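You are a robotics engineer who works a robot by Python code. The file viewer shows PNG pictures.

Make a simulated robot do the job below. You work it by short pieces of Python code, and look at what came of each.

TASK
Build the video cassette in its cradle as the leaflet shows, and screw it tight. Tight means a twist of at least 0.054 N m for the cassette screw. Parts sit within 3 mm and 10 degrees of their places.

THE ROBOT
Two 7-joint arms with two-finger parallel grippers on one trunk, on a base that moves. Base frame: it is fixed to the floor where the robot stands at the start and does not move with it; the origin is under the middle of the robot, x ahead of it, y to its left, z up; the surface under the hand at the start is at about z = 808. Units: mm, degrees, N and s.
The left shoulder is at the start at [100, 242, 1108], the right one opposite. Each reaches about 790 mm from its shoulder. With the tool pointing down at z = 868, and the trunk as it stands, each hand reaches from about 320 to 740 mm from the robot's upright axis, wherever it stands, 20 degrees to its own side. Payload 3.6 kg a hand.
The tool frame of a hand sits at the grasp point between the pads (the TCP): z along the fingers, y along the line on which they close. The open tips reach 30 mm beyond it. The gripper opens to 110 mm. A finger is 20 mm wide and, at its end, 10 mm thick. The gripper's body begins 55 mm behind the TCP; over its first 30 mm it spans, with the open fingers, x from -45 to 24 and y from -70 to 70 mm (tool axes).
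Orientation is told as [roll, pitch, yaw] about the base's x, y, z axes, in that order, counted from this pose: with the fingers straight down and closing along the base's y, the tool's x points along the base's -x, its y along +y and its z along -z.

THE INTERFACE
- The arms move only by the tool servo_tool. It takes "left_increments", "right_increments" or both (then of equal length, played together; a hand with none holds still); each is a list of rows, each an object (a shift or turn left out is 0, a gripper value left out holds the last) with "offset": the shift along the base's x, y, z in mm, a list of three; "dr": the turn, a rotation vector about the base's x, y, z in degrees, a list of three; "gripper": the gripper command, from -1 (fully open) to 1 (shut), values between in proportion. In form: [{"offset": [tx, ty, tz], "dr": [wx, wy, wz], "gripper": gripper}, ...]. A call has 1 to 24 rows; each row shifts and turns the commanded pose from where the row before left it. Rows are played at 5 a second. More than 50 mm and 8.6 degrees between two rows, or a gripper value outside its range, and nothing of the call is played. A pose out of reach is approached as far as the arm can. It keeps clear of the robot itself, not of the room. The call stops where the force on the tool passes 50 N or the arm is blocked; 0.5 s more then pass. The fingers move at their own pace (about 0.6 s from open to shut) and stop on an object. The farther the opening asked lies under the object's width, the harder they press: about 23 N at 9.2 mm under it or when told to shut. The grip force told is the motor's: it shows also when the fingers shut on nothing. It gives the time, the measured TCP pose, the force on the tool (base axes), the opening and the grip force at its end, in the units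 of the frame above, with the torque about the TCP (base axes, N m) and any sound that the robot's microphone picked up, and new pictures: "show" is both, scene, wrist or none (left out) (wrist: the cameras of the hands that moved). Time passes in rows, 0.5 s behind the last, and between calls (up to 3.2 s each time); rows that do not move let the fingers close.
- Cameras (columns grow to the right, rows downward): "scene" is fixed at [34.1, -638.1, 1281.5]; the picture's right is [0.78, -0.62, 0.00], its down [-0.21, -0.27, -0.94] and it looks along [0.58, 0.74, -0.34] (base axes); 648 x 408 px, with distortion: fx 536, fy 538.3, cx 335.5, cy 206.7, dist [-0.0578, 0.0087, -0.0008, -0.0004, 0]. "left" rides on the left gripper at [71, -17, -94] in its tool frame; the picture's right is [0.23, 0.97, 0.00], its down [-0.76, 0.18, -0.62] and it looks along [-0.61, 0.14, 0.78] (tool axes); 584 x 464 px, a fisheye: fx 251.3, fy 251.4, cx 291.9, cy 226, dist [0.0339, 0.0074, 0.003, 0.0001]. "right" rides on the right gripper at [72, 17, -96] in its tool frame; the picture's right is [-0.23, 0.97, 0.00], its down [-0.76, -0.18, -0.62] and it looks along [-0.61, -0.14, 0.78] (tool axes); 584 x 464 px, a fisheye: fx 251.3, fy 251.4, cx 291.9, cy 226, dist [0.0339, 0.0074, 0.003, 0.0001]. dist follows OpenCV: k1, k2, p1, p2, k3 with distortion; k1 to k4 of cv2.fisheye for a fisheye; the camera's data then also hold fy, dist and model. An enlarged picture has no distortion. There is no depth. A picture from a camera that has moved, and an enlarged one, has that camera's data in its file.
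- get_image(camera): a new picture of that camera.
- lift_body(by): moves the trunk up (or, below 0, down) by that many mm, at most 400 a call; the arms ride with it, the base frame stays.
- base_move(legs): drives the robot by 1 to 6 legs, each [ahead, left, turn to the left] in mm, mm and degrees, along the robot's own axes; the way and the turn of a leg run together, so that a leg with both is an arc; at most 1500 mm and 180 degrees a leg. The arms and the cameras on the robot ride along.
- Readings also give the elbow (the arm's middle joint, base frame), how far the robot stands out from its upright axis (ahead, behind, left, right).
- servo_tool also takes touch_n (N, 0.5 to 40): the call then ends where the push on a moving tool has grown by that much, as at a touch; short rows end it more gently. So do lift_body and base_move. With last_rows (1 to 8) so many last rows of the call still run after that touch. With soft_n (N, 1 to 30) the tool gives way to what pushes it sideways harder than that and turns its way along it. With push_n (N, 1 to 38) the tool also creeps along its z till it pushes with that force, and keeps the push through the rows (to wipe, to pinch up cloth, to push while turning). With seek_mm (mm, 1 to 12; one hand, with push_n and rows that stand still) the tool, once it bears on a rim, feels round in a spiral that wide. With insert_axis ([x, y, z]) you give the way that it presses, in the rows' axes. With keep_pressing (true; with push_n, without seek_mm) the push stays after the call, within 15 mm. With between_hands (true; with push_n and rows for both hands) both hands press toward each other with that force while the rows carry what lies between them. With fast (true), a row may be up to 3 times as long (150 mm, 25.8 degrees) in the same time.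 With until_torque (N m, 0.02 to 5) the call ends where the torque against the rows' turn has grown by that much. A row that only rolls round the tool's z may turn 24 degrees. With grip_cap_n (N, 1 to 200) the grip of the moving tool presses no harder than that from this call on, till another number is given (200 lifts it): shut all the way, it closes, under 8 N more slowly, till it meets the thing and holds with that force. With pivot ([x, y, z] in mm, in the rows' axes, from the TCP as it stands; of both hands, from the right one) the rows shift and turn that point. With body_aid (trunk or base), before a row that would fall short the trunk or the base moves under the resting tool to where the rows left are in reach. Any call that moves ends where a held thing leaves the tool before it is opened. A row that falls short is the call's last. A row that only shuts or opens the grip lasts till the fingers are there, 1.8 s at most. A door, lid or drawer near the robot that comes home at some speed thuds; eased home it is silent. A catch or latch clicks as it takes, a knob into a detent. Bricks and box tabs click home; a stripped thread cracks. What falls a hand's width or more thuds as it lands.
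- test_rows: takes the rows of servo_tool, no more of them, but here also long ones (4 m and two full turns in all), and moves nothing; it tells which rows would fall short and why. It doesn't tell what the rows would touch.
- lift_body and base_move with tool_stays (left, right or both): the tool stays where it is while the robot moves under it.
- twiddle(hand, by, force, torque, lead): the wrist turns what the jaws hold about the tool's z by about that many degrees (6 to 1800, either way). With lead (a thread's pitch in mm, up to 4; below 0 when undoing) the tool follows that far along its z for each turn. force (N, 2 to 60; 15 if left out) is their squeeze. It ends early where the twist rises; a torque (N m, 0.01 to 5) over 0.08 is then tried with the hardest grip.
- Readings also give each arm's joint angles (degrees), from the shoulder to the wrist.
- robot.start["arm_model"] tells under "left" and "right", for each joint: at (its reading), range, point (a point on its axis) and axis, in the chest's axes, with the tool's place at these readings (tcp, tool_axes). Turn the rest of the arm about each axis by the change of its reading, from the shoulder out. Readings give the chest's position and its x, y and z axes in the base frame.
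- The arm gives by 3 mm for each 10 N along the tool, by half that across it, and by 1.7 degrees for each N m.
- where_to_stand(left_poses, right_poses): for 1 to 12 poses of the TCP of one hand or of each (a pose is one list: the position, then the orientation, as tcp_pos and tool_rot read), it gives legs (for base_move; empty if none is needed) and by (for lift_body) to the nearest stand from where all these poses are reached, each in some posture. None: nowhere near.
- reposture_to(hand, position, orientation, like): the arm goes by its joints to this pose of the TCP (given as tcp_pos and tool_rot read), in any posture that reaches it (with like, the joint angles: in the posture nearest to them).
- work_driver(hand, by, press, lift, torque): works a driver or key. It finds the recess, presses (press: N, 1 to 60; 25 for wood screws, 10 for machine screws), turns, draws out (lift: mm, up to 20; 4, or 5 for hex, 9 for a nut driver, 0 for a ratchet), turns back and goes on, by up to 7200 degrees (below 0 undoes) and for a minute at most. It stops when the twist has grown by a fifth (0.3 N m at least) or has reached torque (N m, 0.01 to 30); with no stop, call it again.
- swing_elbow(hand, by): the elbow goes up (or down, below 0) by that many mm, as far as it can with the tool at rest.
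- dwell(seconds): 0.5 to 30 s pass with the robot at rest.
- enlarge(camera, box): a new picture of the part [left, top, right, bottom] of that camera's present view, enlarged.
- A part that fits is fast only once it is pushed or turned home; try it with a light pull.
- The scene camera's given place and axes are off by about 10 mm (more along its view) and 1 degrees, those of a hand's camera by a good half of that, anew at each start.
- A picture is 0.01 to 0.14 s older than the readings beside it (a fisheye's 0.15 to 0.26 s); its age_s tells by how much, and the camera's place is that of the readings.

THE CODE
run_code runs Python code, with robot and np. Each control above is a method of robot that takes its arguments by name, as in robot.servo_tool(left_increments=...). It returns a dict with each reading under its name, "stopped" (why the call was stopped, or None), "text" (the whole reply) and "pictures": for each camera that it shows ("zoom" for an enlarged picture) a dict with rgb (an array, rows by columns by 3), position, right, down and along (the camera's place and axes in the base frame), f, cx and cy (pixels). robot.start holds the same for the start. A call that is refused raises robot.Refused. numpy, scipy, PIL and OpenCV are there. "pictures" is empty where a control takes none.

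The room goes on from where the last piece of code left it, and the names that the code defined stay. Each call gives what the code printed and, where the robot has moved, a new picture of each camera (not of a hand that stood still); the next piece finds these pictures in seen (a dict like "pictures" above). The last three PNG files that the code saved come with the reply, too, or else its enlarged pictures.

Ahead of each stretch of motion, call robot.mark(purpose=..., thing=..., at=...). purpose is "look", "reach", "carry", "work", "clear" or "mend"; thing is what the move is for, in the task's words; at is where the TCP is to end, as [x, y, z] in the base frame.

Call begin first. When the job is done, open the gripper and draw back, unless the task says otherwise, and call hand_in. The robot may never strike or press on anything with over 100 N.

Request:
begin()

```text
The code runs in /workdir/runs/start0.
time: 0.0
left_tcp_pos: [421.2, 331.5, 1018.9]
left_tool_rot: [-0.1, 0.0, 0.0]
left_ft_force: [0.0, 0.4, -0.4]
left_torque: [-0.01, -0.01, -0.02]
left_opening: 109.9
left_finger_force: 0.0
left_joint angles: [104.2, 71.2, -71.1, 120.7, 152.2, -136.2, 102.5]
left_elbow: [225.4, 525.9, 1116.6]
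right_tcp_pos: [403.0, -81.2, 1059.9]
right_tool_rot: [0.1, -0.1, 0.0]
right_ft_force: [-0.4, -0.8, -0.2]
right_torque: [0.0, 0.0, -0.03]
right_opening: 110.2
right_finger_force: 0.0
right_joint angles: [130.1, 29.0, -92.2, 115.2, -99.0, 109.4, -129.6]
right_elbow: [353.8, -370.0, 1236.8]
trunk travel left (down, up): [-225.0, 538.0]
robot x, y, heading: [-0.6, -1.8, -0.2]
stands out: [475.0, 280.0, 598.0, 425.0]
chest position: [80.9, -1.7, 1111.5]
chest axes: [[0.9747, 0.0, -0.2234], [0.0, 1.0, -0.0001], [0.2234, 0.0001, 0.9747]]
at 0 s; pictures: scene, right, left
```

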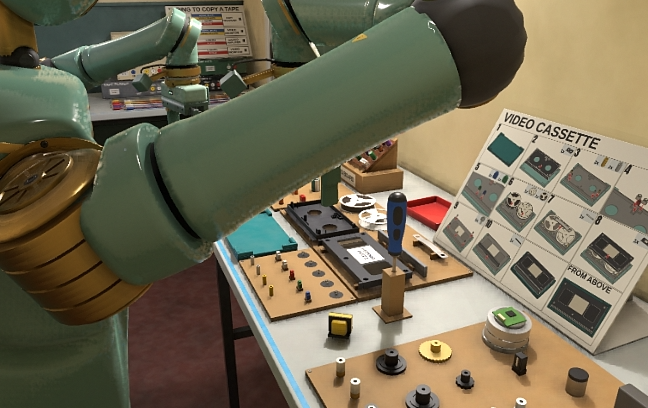

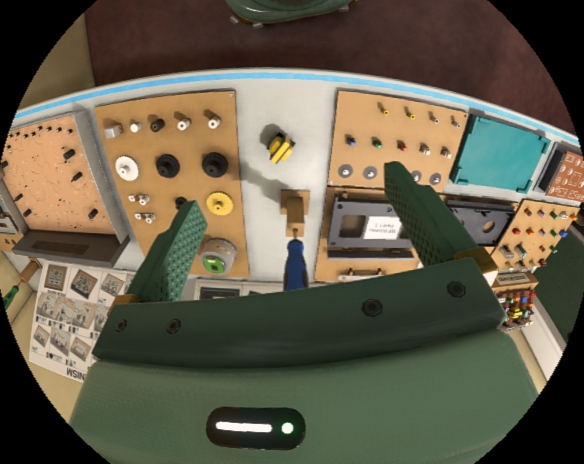

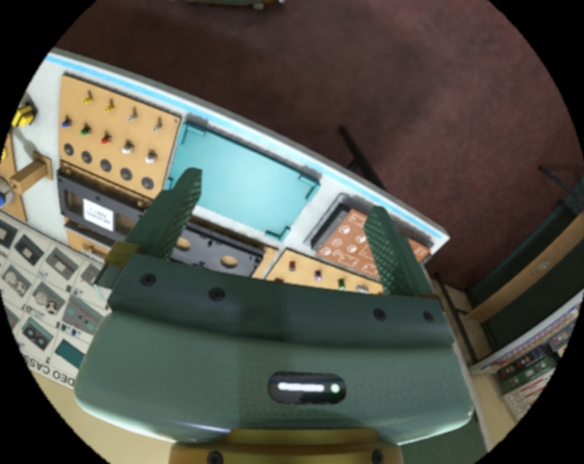

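```python
from PIL import Image
import cv2, os
print(robot.start.keys())
print(robot.start['pictures']['scene'].keys())
def sv(name,rgb): Image.fromarray(np.asarray(rgb).astype(np.uint8)).save(name)
r=robot.enlarge(camera='scene',box=[430,100,648,360])
print(r['text'])
z=r['pictures']['zoom']; print(z['rgb'].shape,{k:v for k,v in z.items() if k!='rgb'})
r=robot.enlarge(camera='scene',box=[220,180,480,330])
print(robot.start['arm_model'])
```

```text
dict_keys(['stopped', 'text', 'time', 'left_tcp_pos', 'left_tool_rot', 'left_ft_force', 'left_torque', 'left_opening', 'left_finger_force', 'left_joint angles', 'left_elbow', 'right_tcp_pos', 'right_tool_rot', 'right_ft_force', 'right_torque', 'right_opening', 'right_finger_force', 'right_joint angles', 'right_elbow', 'trunk travel left (down, up)', 'robot x, y, heading', 'stands out', 'chest position', 'chest axes', 'pictures', 'arm_model'])
dict_keys(['position', 'right', 'down', 'along', 'f', 'cx', 'cy', 'fy', 'dist', 'model', 'age_s', 'rgb'])
1.55 times; it has an f, cx and cy of its own
(411, 648, 3) {'position': array([  34.1, -638.1, 1281.5]), 'right': array([ 0.7835, -0.6214,  0.    ]), 'down': array([-0.2115, -0.2666, -0.9403]), 'along': array([ 0.5843,  0.7367, -0.3403]), 'f': 830.0, 'cx': 109.1, 'cy': 167.8, 'age_s': 0.085}
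{'left': {'at': [104.19, 71.16, -71.12, 120.7, 152.22, -136.25, 102.53], 'range': [[-66.0, 170.0], [-23.0, 147.0], [-147.0, 147.0], [2.0, 144.0], [-164.0, 164.0], [-164.0, 164.0], [-172.0, 172.0]], 'point': [[19.3, 173.5, 0.2], [19.3, 241.6, 0.2], [48.6, 330.2, 7.6], [140.0, 527.9, 40.5], [207.3, 478.4, 89.0], [308.8, 332.3, 170.9], [321.1, 332.3, 117.3]], 'axis': [[0.0, -1.0, -0.0001], [-0.2456, -0.0001, 0.9694], [-0.313, -0.9464, -0.0794], [0.5293, -0.1044, -0.842], [-0.5183, 0.7459, -0.4183], [-0.9358, 0.1876, 0.2983], [-0.2237, 0.0004, 0.9747]], 'slides': [False, False, False, False, False, False, False], 'tcp': [351.3, 332.2, -14.3], 'tool_axes': [[-0.9747, -0.0006, -0.2237], [-0.0005, 1.0, -0.0005], [0.2237, -0.0004, -0.9747]]}, 'right': {'at': [130.14, 28.96, -92.19, 115.15, -98.97, 109.45, -129.55], 'range': [[-66.0, 170.0], [-23.0, 147.0], [-147.0, 147.0], [2.0, 144.0], [-164.0, 164.0], [-164.0, 164.0], [-172.0, 172.0]], 'point': [[19.3, -173.8, 0.1], [19.3, -241.8, 0.1], [81.9, -287.2, 53.0], [239.4, -367.4, 184.5], [268.6, -277.5, 204.4], [282.9, -82.2, 207.6], [295.2, -82.2, 154.0]], 'axis': [[0.0, -1.0, -0.0001], [0.6451, 0.0001, -0.7641], [0.6685, -0.4843, 0.5644], [-0.6305, 0.0333, 0.7755], [0.0728, 0.9972, 0.0163], [-0.5394, 0.5514, -0.6364], [0.2231, 0.0002, -0.9748]], 'slides': [False, False, False, False, False, False, False], 'tcp': [325.3, -82.2, 22.4], 'tool_axes': [[-0.9748, -0.0001, -0.2231], [-0.0002, 1.0, 0.0002], [0.2231, 0.0002, -0.9748]]}}
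at 0 s; pictures: 002_zoom.png, 003_zoom.png
```

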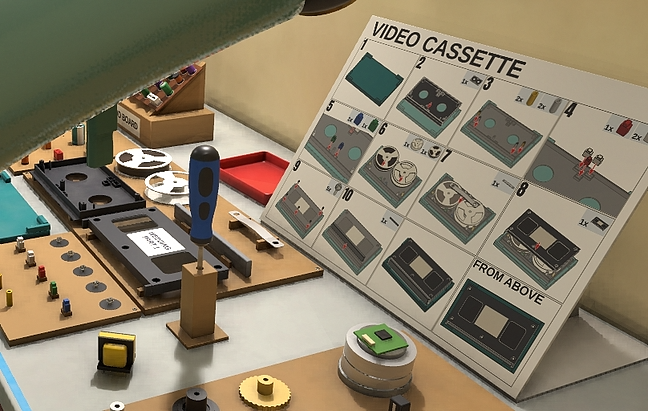

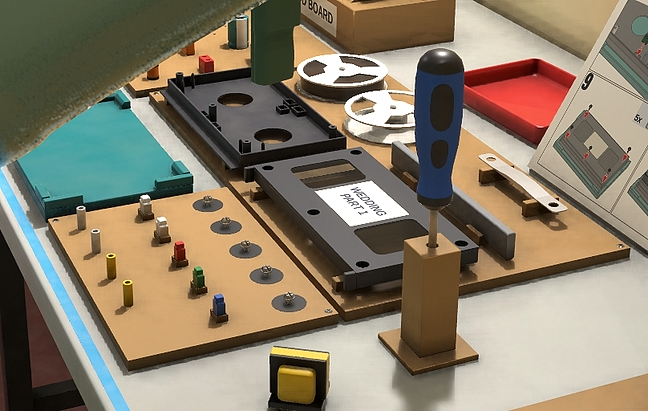

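```python
def zoom(cam,box,name=None):
    r=robot.enlarge(camera=cam,box=[int(b) for b in box]); z=r['pictures']['zoom']
    if name: sv(name,z['rgb'])
    return z
Z={}
Z['a']=zoom('scene',[472,112,572,180],'a.png')
Z['b']=zoom('scene',[548,140,648,210],'b.png')
Z['c']=zoom('scene',[450,160,550,235],'c.png')
```

```text
at 0 s; pictures: a.png, b.png, c.png
```

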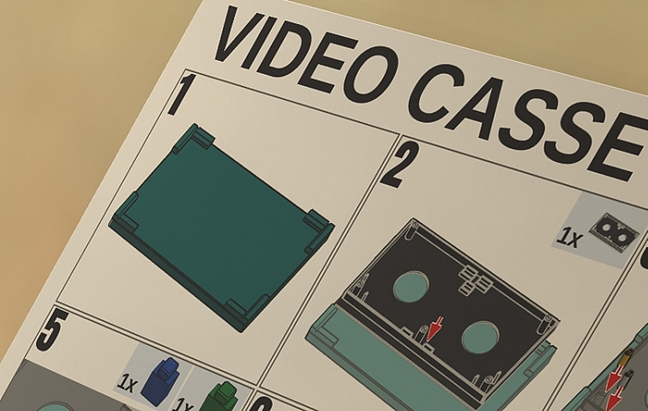

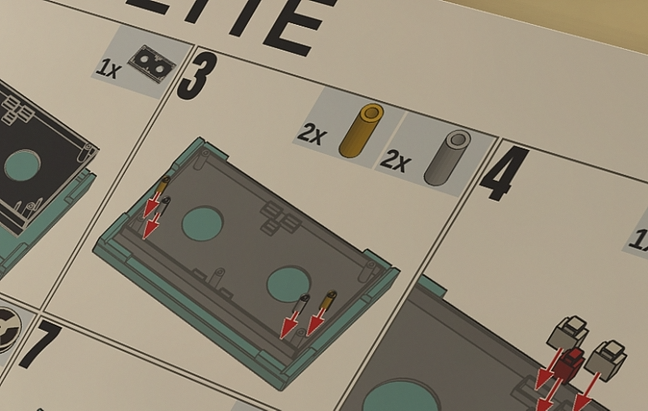

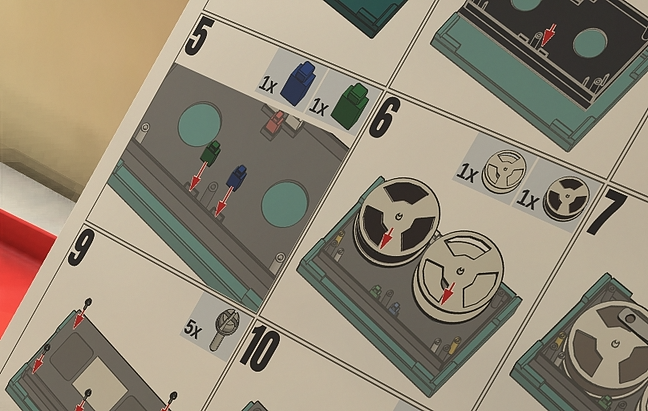

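```python
def ray(p,u,v):
    # unit ray in base frame for pixel u,v
    fx=p['f']; fy=p.get('fy',fx)
    K=np.array([[fx,0,p['cx']],[0,fy,p['cy']],[0,0,1.]])
    pt=np.array([[[u,v]]],float)
    if p.get('dist') is None: x,y=(u-p['cx'])/fx,(v-p['cy'])/fy
    elif 'fish' in str(p.get('model')): x,y=cv2.fisheye.undistortPoints(pt,K,np.array(p['dist'],float))[0,0]
    else: x,y=cv2.undistortPoints(pt,K,np.array(p['dist'],float))[0,0]
    d=x*np.array(p['right'])+y*np.array(p['down'])+np.array(p['along'])
    return d/np.linalg.norm(d)
def onz(p,u,v,z):
    d=ray(p,u,v); o=np.array(p['position']); return o+d*(z-o[2])/d[2]
def proj(p,P):
    P=np.asarray(P,float); sh=P.shape[:-1]; Q=P.reshape(-1,3)-np.array(p['position'])
    R=np.array([p['right'],p['down'],p['along']]); C=Q@R.T
    fx=p['f']; fy=p.get('fy',fx)
    if p.get('dist') is None:
        x=C[:,0]/C[:,2]; y=C[:,1]/C[:,2]; bad=C[:,2]<=0; x[bad]=1e5
    elif 'fish' in str(p.get('model')):
        r=np.hypot(C[:,0],C[:,1])+1e-12; th=np.arctan2(r,C[:,2]); k=p['dist']
        td=th*(1+k[0]*th**2+k[1]*th**4+k[2]*th**6+k[3]*th**8); x=C[:,0]/r*td; y=C[:,1]/r*td
    else:
        x=C[:,0]/C[:,2]; y=C[:,1]/C[:,2]; k1,k2,p1,p2,k3=p['dist']; r2=x*x+y*y; g=1+k1*r2+k2*r2*r2+k3*r2**3
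        x,y=x*g+2*p1*x*y+p2*(r2+2*x*x), y*g+p1*(r2+2*y*y)+2*p2*x*y
    return np.stack([fx*x+p['cx'],fy*y+p['cy']],-1).reshape(sh+(2,))
def tri(obs):
    A=np.zeros((3,3)); b=np.zeros(3); L=[]
    for p,u,v in obs:
        d=ray(p,u,v); o=np.array(p['position']); M=np.eye(3)-np.outer(d,d); A+=M; b+=M@o; L.append((M,o))
    X=np.linalg.solve(A,b); return X,[float(np.linalg.norm(M@(X-o))) for M,o in L]
S0=robot.start['pictures']['scene']; R0=robot.start['pictures']['right']; L0=robot.start['pictures']['left']
print(S0['model'],R0['model'])
tiles=[]
for x0 in (425,495,552):
    for y0 in (100,150,200,250,300):
        tiles.append(zoom('scene',[x0,y0,x0+96,y0+62]))
print([ (round(t['f']),t['rgb'].shape) for t in tiles[:3]])
def sample(pics,P):
    out=np.zeros(P.shape[:2]+(3,),np.uint8); best=np.full(P.shape[:2],-1.)
    for t in pics:
        uv=proj(t,P).astype(np.float32); h,w=t['rgb'].shape[:2]
        m=np.minimum(np.minimum(uv[...,0],w-1-uv[...,0]),np.minimum(uv[...,1],h-1-uv[...,1]))
        im=cv2.remap(np.asarray(t['rgb']).astype(np.uint8),uv[...,0],uv[...,1],cv2.INTER_CUBIC)
        k=(m>best)&(m>=0); out[k]=im[k]; best[k]=m[k]
    return out
print(onz(S0,593,353,808), onz(S0,434,238,808))
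```

```text
radial fisheye
[(3520, (411, 648, 3)), (3540, (411, 648, 3)), (3540, (411, 648, 3))]
[ 750.59214285 -355.44887716  808.        ] [892.46919884  88.89827756 808.        ]
at 0 s; pictures: 019_zoom.png, 020_zoom.png, 021_zoom.png
```

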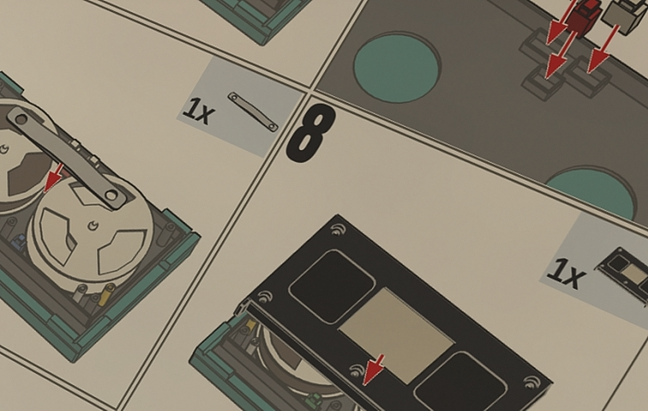

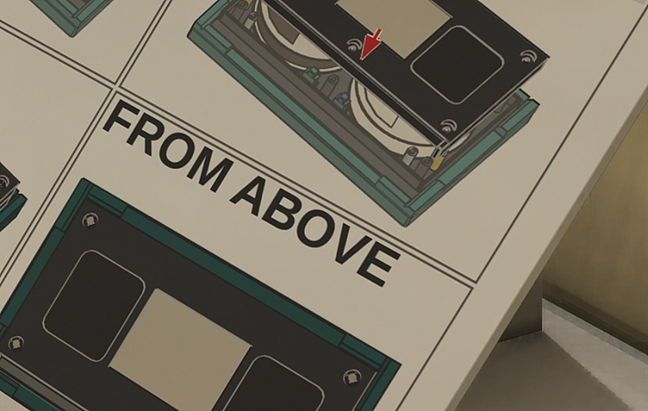

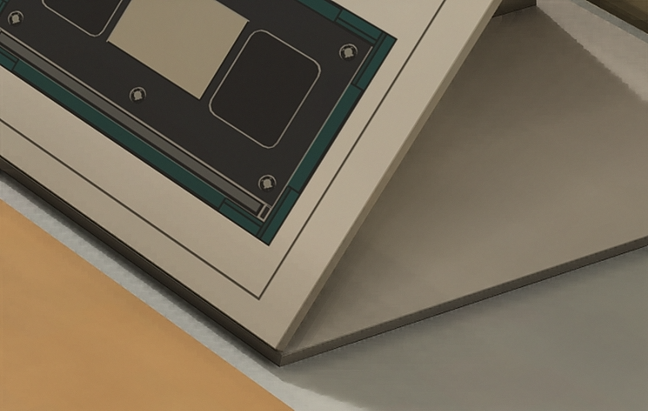

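```python
A=onz(S0,433.5,237,812); B=onz(S0,593,351.5,812)
e1=(B-A)/np.linalg.norm(B-A)
d=ray(S0,503,108); o=S0['position']; t=((A-o)@e1)/(d@e1); T=o+d*t
print(A,B,T,np.linalg.norm(B-A),np.linalg.norm(T-A))
W=np.linalg.norm(B-A); H=np.linalg.norm(T-A); e2=(A-T)/H
def leaf(x0,x1,y0,y1,s):
    xs=np.arange(x0*W,x1*W,1/s); ys=np.arange(y0*H,y1*H,1/s)
    P=T+xs[None,:,None]*e1+ys[:,None,None]*e2
    return sample(tiles,P)
sv('a.png',leaf(0,1,0,1,2.6))
```

```text
[888.6013022  87.2614774 812.       ] [ 748.18642504 -355.95297475  812.        ] [1035.00826829   40.87825126 1089.74905827] 464.9251427078036 317.38138375833876
at 0 s; pictures: a.png
```

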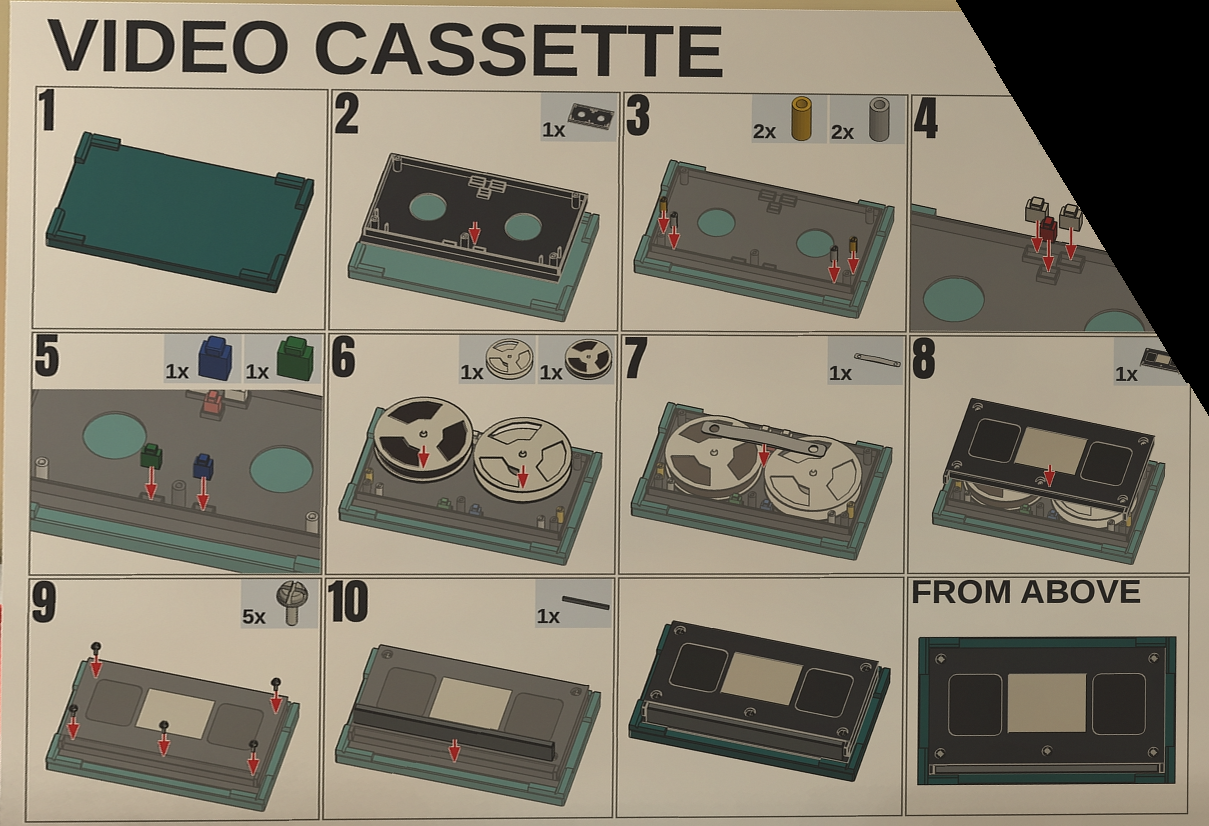

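```python
sv('a.png',leaf(0.27,0.76,0.1,0.41,6))
sv('b.png',leaf(0.0,0.52,0.39,0.70,6))
sv('c.png',leaf(0.5,1.0,0.39,0.70,6))
```

```text
at 0 s; pictures: a.png, b.png, c.png
```

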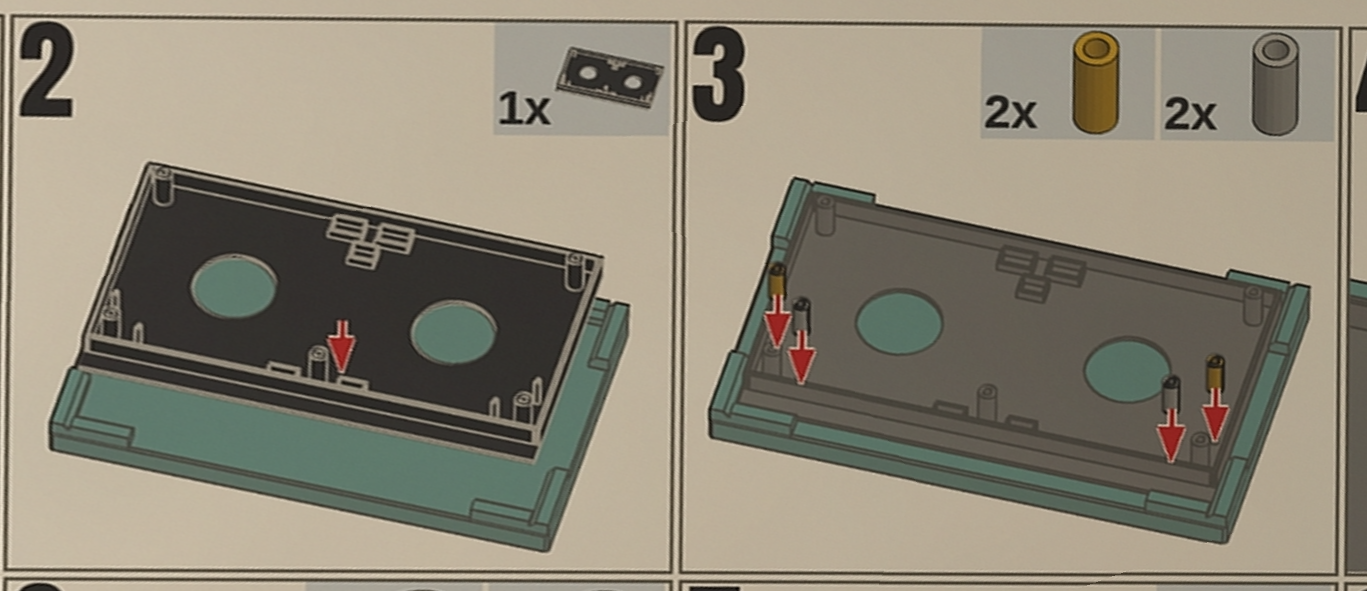

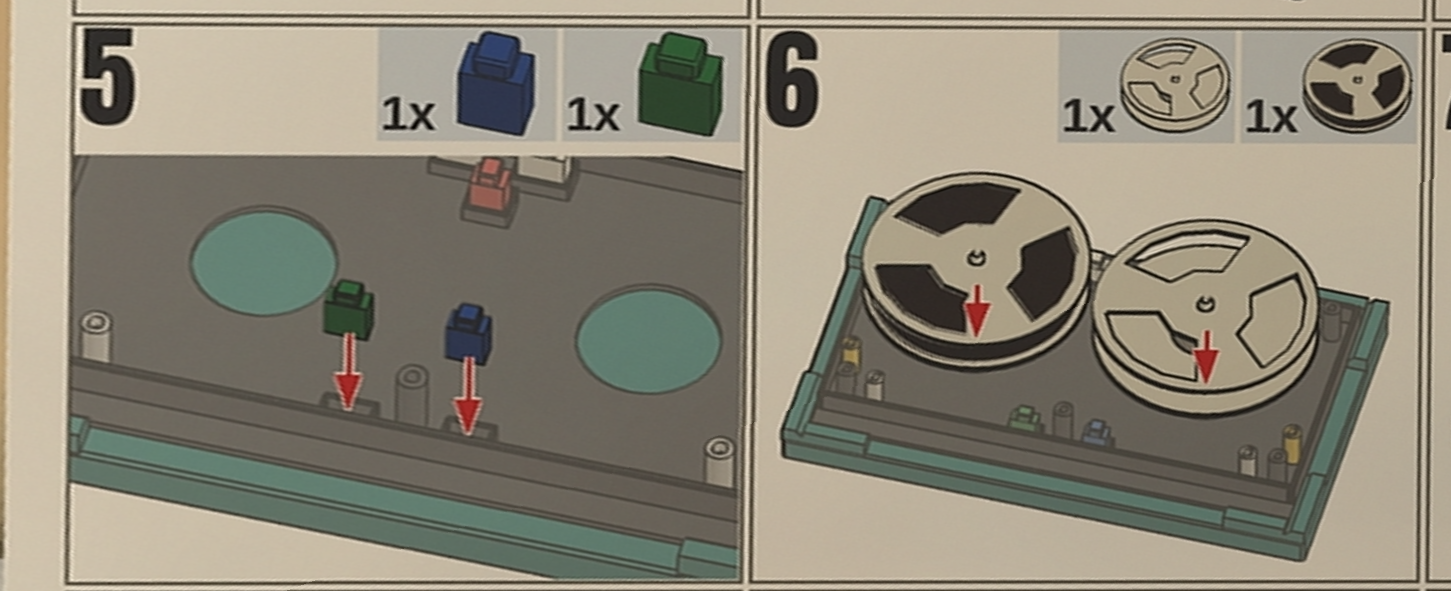

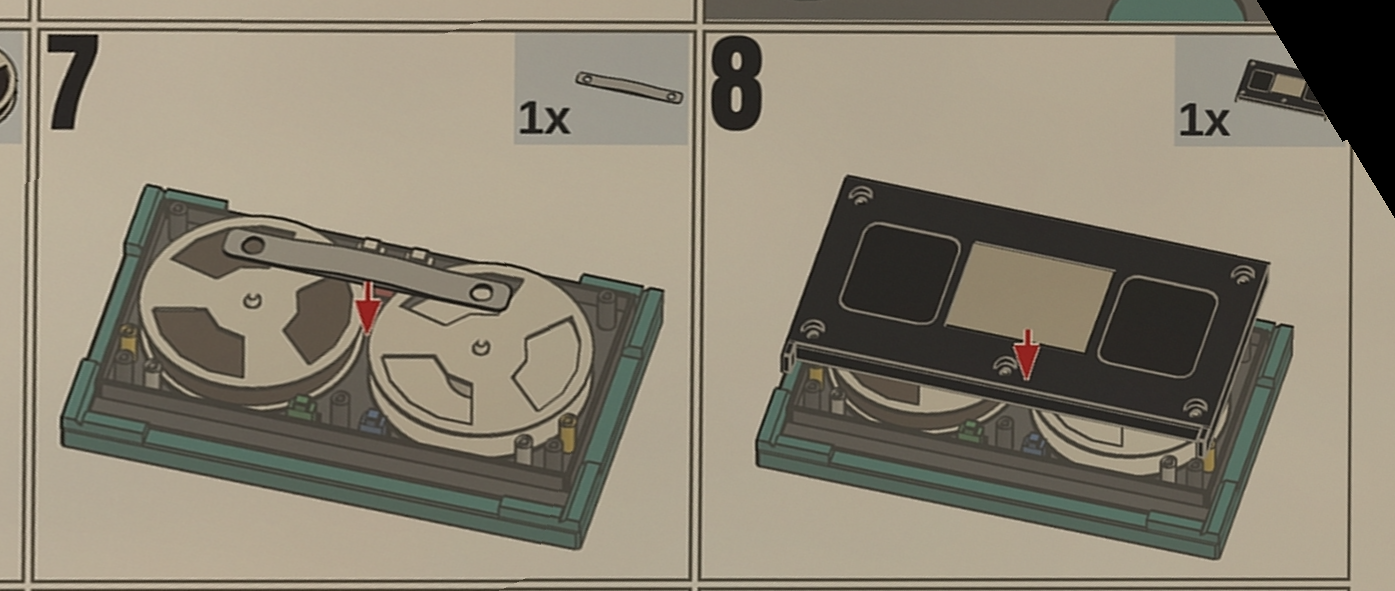

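```python
sv('a.png',leaf(0.74,1.0,0.1,0.41,7))
sv('b.png',leaf(0.0,0.52,0.69,1.0,6))
sv('c.png',leaf(0.5,1.0,0.69,1.0,6))
```

```text
at 0 s; pictures: a.png, b.png, c.png
```

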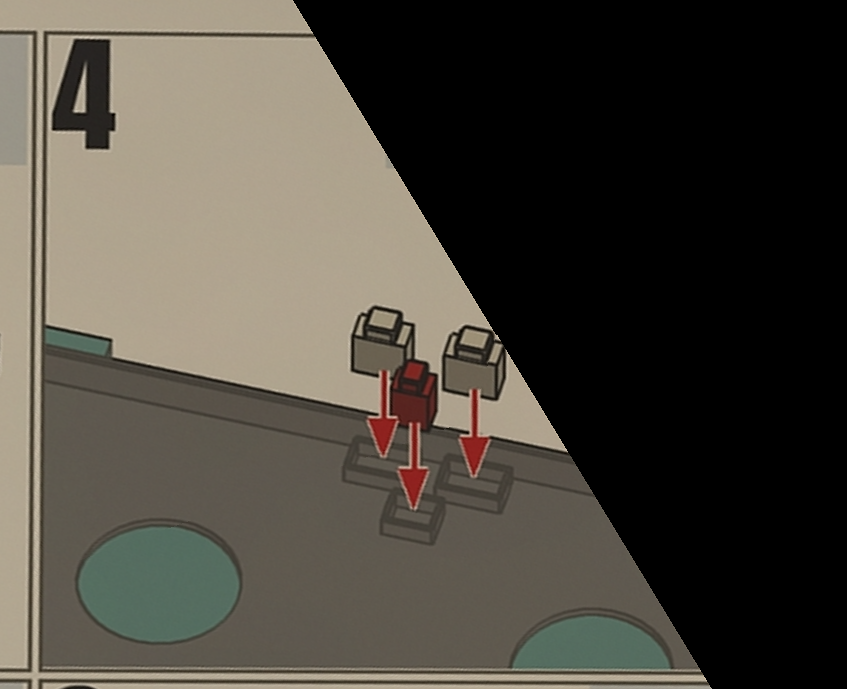

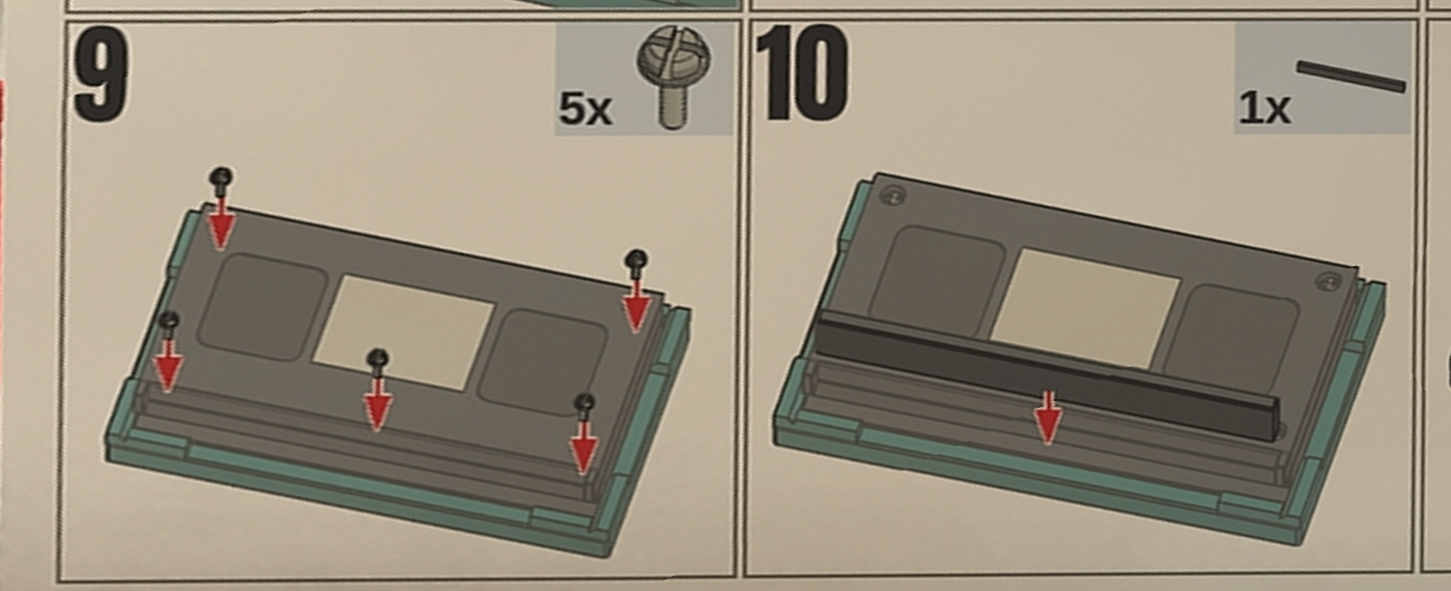

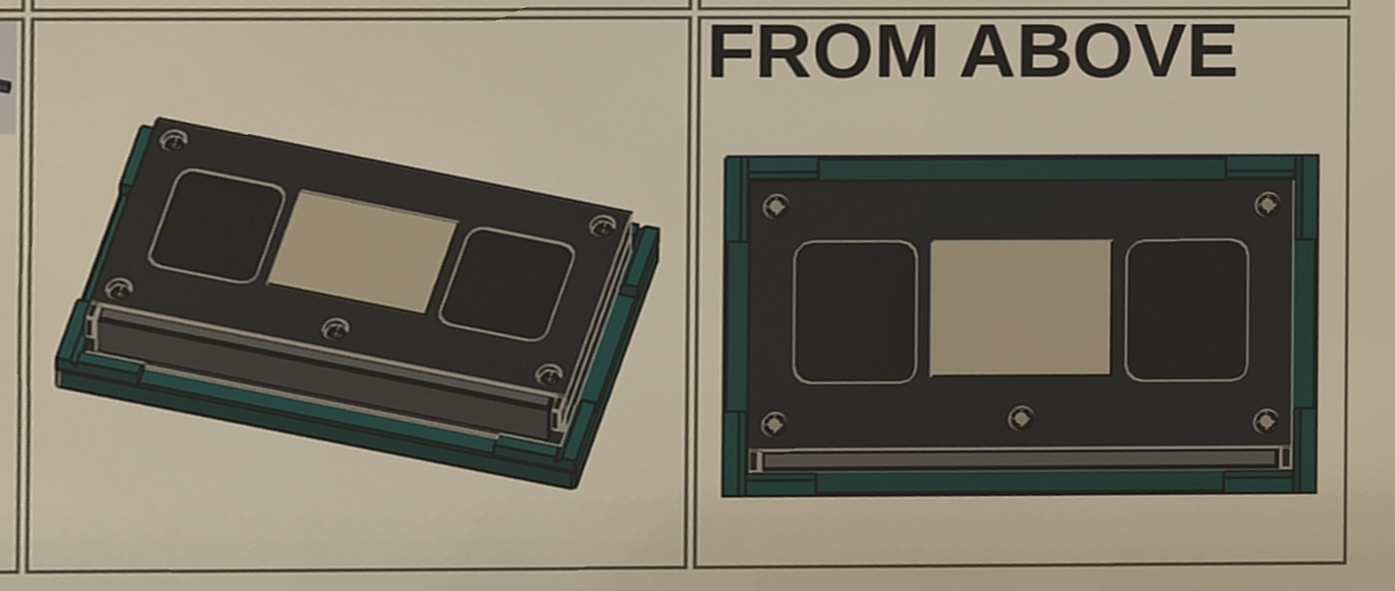

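```python
def ortho(pics,x0,x1,y0,y1,z,s,grid=None):
    # image: up = +x, left = +y
    xs=x1-np.arange(0,(x1-x0)*s)/s; ys=y1-np.arange(0,(y1-y0)*s)/s
    P=np.stack(np.broadcast_arrays(xs[:,None],ys[None,:],np.full((1,1),float(z))),-1)
    im=sample(pics,P)
    if grid:
        im=im.copy()
        for x in np.arange(np.ceil(x0/grid)*grid,x1,grid):
            r=int((x1-x)*s); cv2.line(im,(0,r),(12,r),(255,0,255),1); cv2.putText(im,str(int(x)),(14,r+4),0,0.4,(255,0,255),1)
        for y in np.arange(np.ceil(y0/grid)*grid,y1,grid):
            c=int((y1-y)*s); cv2.line(im,(c,0),(c,12),(255,0,255),1); cv2.putText(im,str(int(y)),(c-12,24),0,0.4,(255,0,255),1)
    return im
tR=[zoom('right',[x,y,x+120,y+95]) for x in (240,330,420) for y in (70,140,210)]
tL=[zoom('left',[x,y,x+120,y+95]) for x in (0,90,180,270) for y in (50,125,200)]
print([(round(t['f']),t['along']) for t in tR[:3]],R0['along'])
sv('a.png',ortho(tR,330,800,-200,450,815,1.8,50))
sv('b.png',ortho(tL,330,800,-200,450,815,1.8,50))
tS=[zoom('scene',[x,y,x+100,y+65]) for x in (215,300,385) for y in (175,225,275)]
sv('c.png',ortho(tS,330,800,-200,450,815,1.8,50))
```

```text
[(1059, array([ 0.6058, -0.1425, -0.7828])), (1158, array([ 0.6058, -0.1425, -0.7828])), (1164, array([ 0.6058, -0.1425, -0.7828]))] [ 0.6058 -0.1425 -0.7828]
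at 0 s; pictures: a.png, b.png, c.png
```

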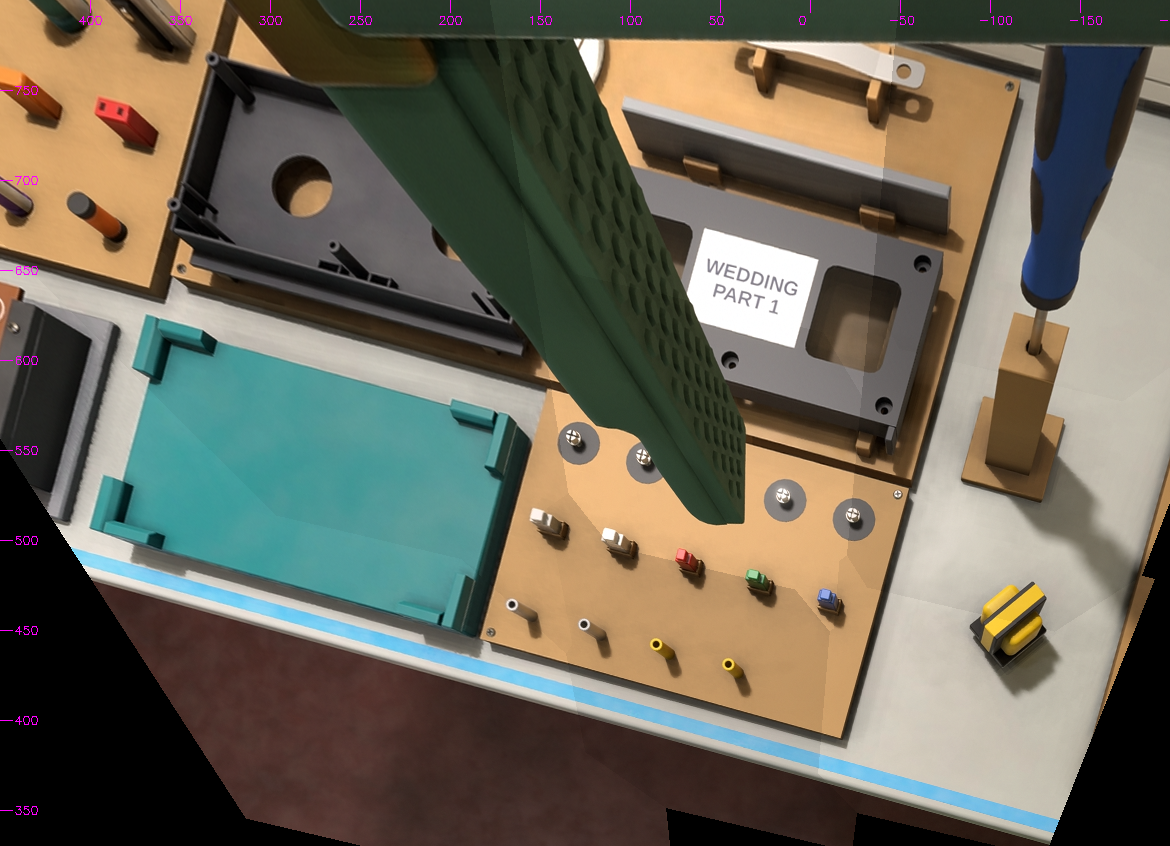

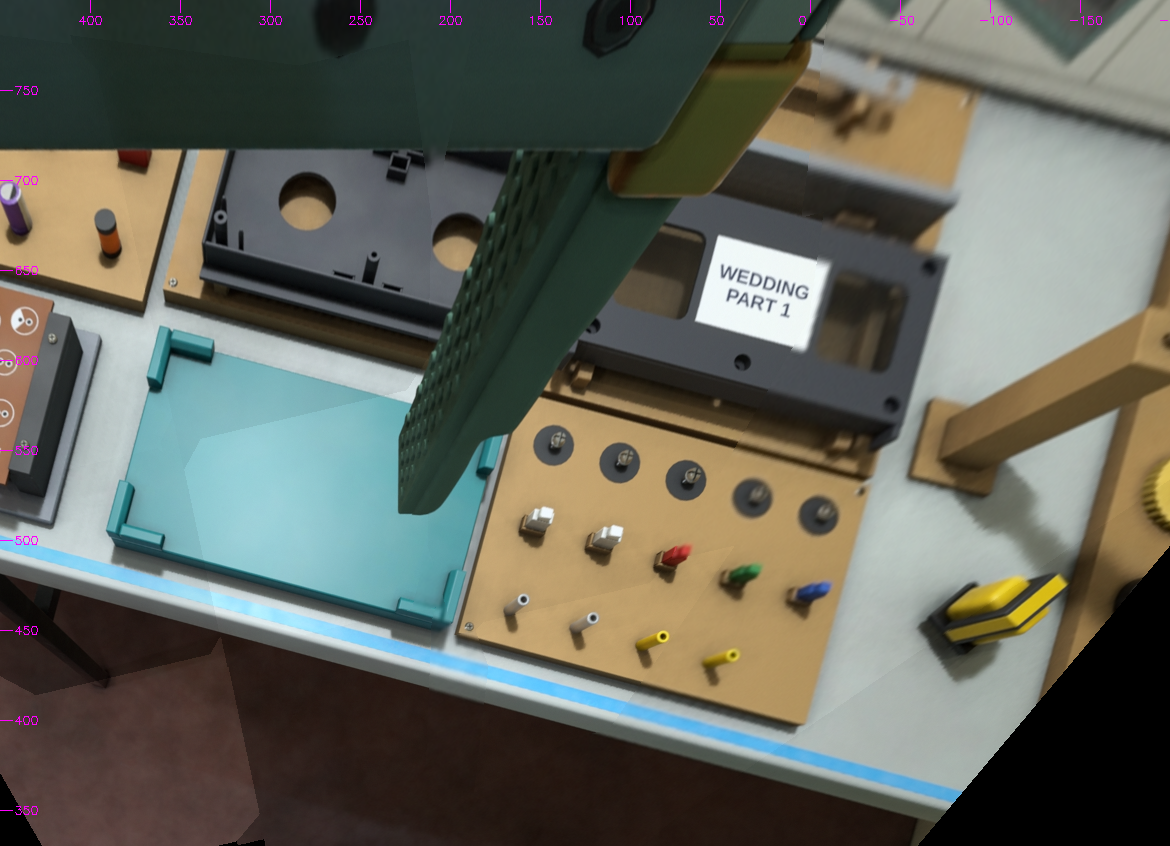

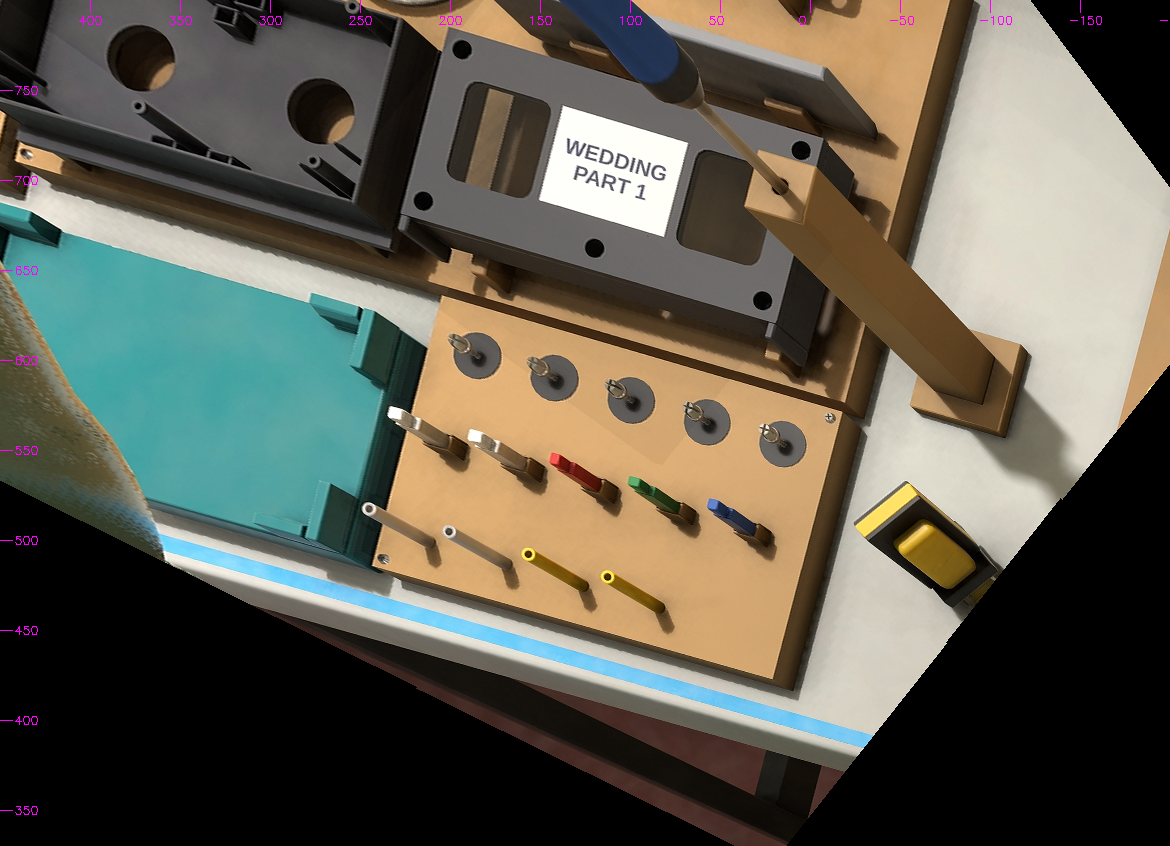

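```python
def up(rgb,k=2): return cv2.resize(np.asarray(rgb).astype(np.uint8),None,fx=k,fy=k,interpolation=cv2.INTER_CUBIC)
Z['shell']=zoom('scene',[275,190,375,253]); sv('a.png',up(Z['shell']['rgb']))
Z['reels']=zoom('scene',[330,180,430,243]); sv('b.png',up(Z['reels']['rgb']))
Z['spring']=zoom('scene',[375,225,475,288]); sv('c.png',up(Z['spring']['rgb']))
```

```text
at 0 s; pictures: a.png, b.png, c.png
```

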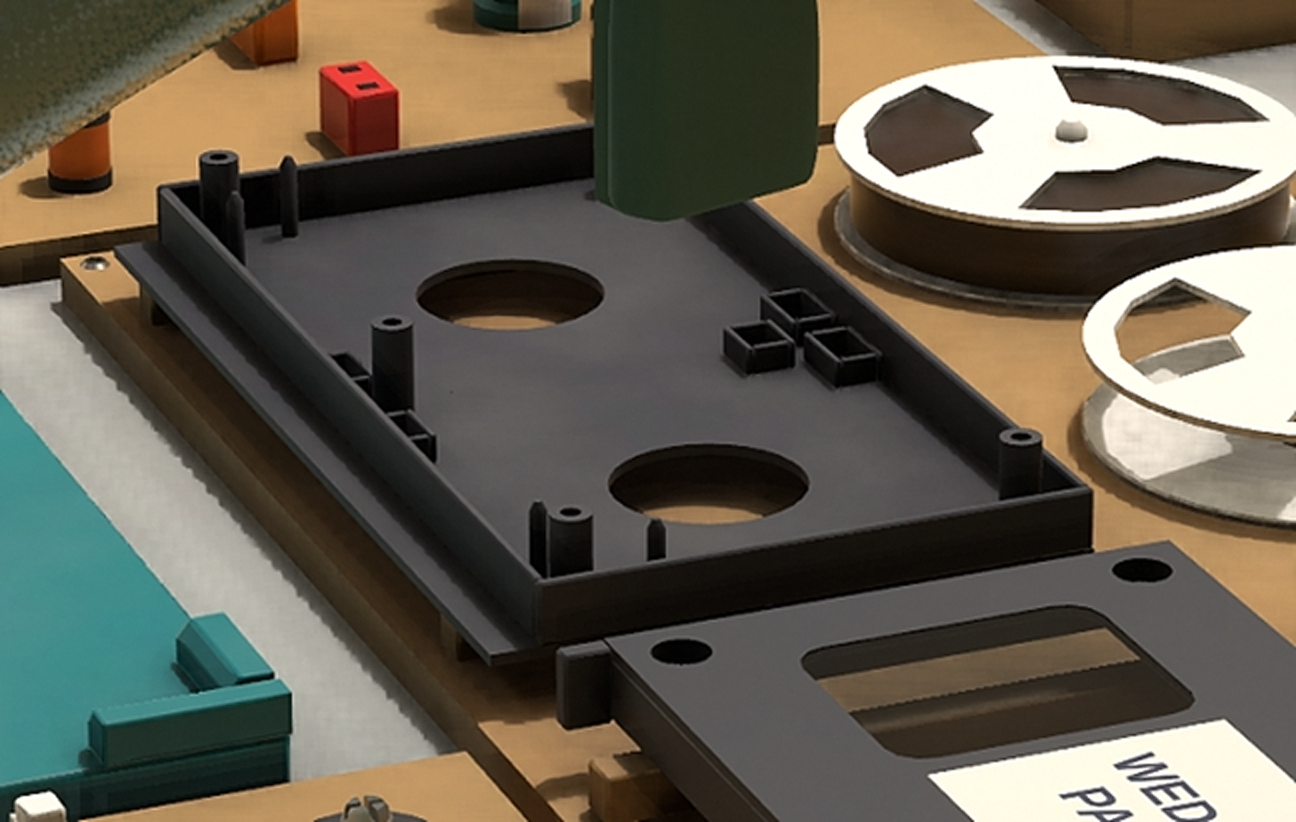

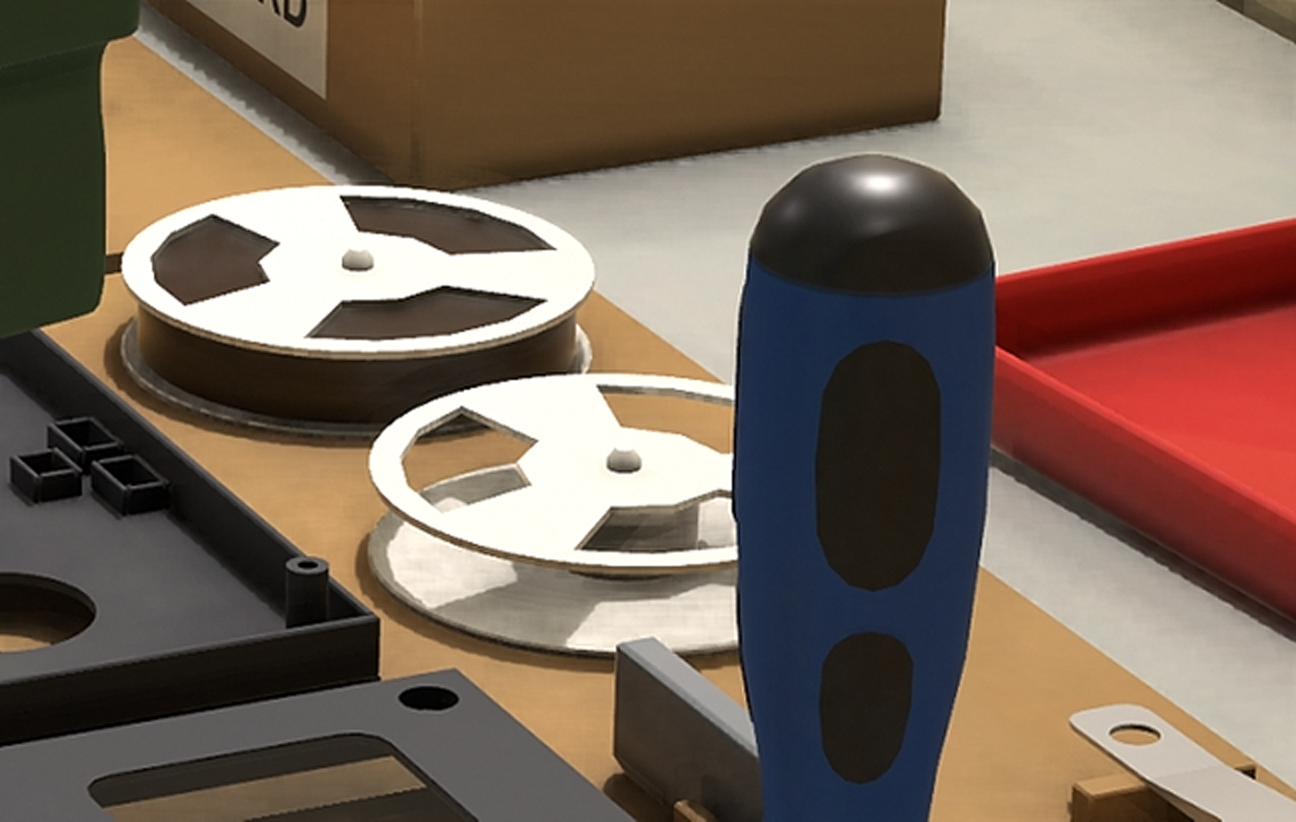

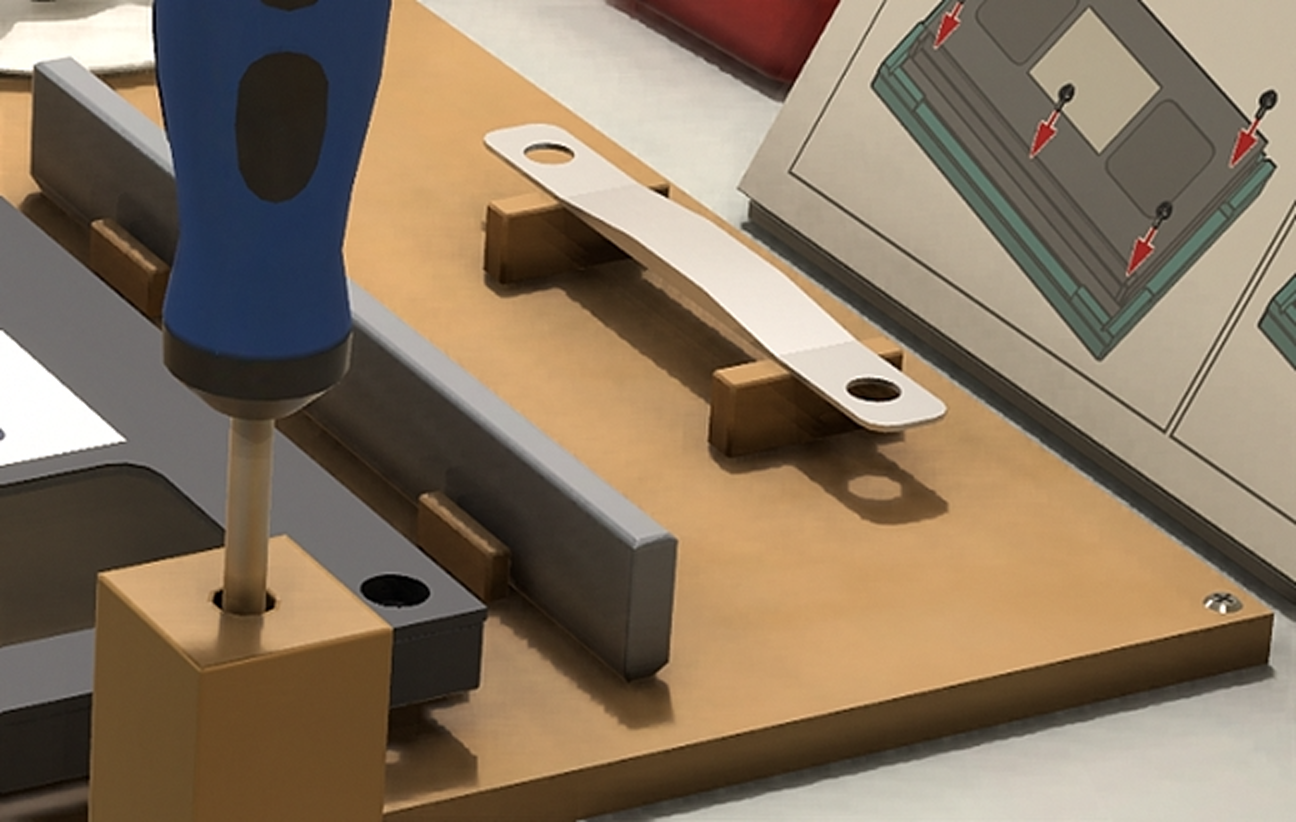

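```python
Z['small']=zoom('scene',[240,248,340,311]); sv('a.png',up(Z['small']['rgb']))
Z['lid']=zoom('scene',[315,230,415,293]); sv('b.png',up(Z['lid']['rgb']))
Z['drv']=zoom('scene',[350,185,440,330]); sv('c.png',up(Z['drv']['rgb']))
```

```text
at 0 s; pictures: a.png, b.png, c.png
```

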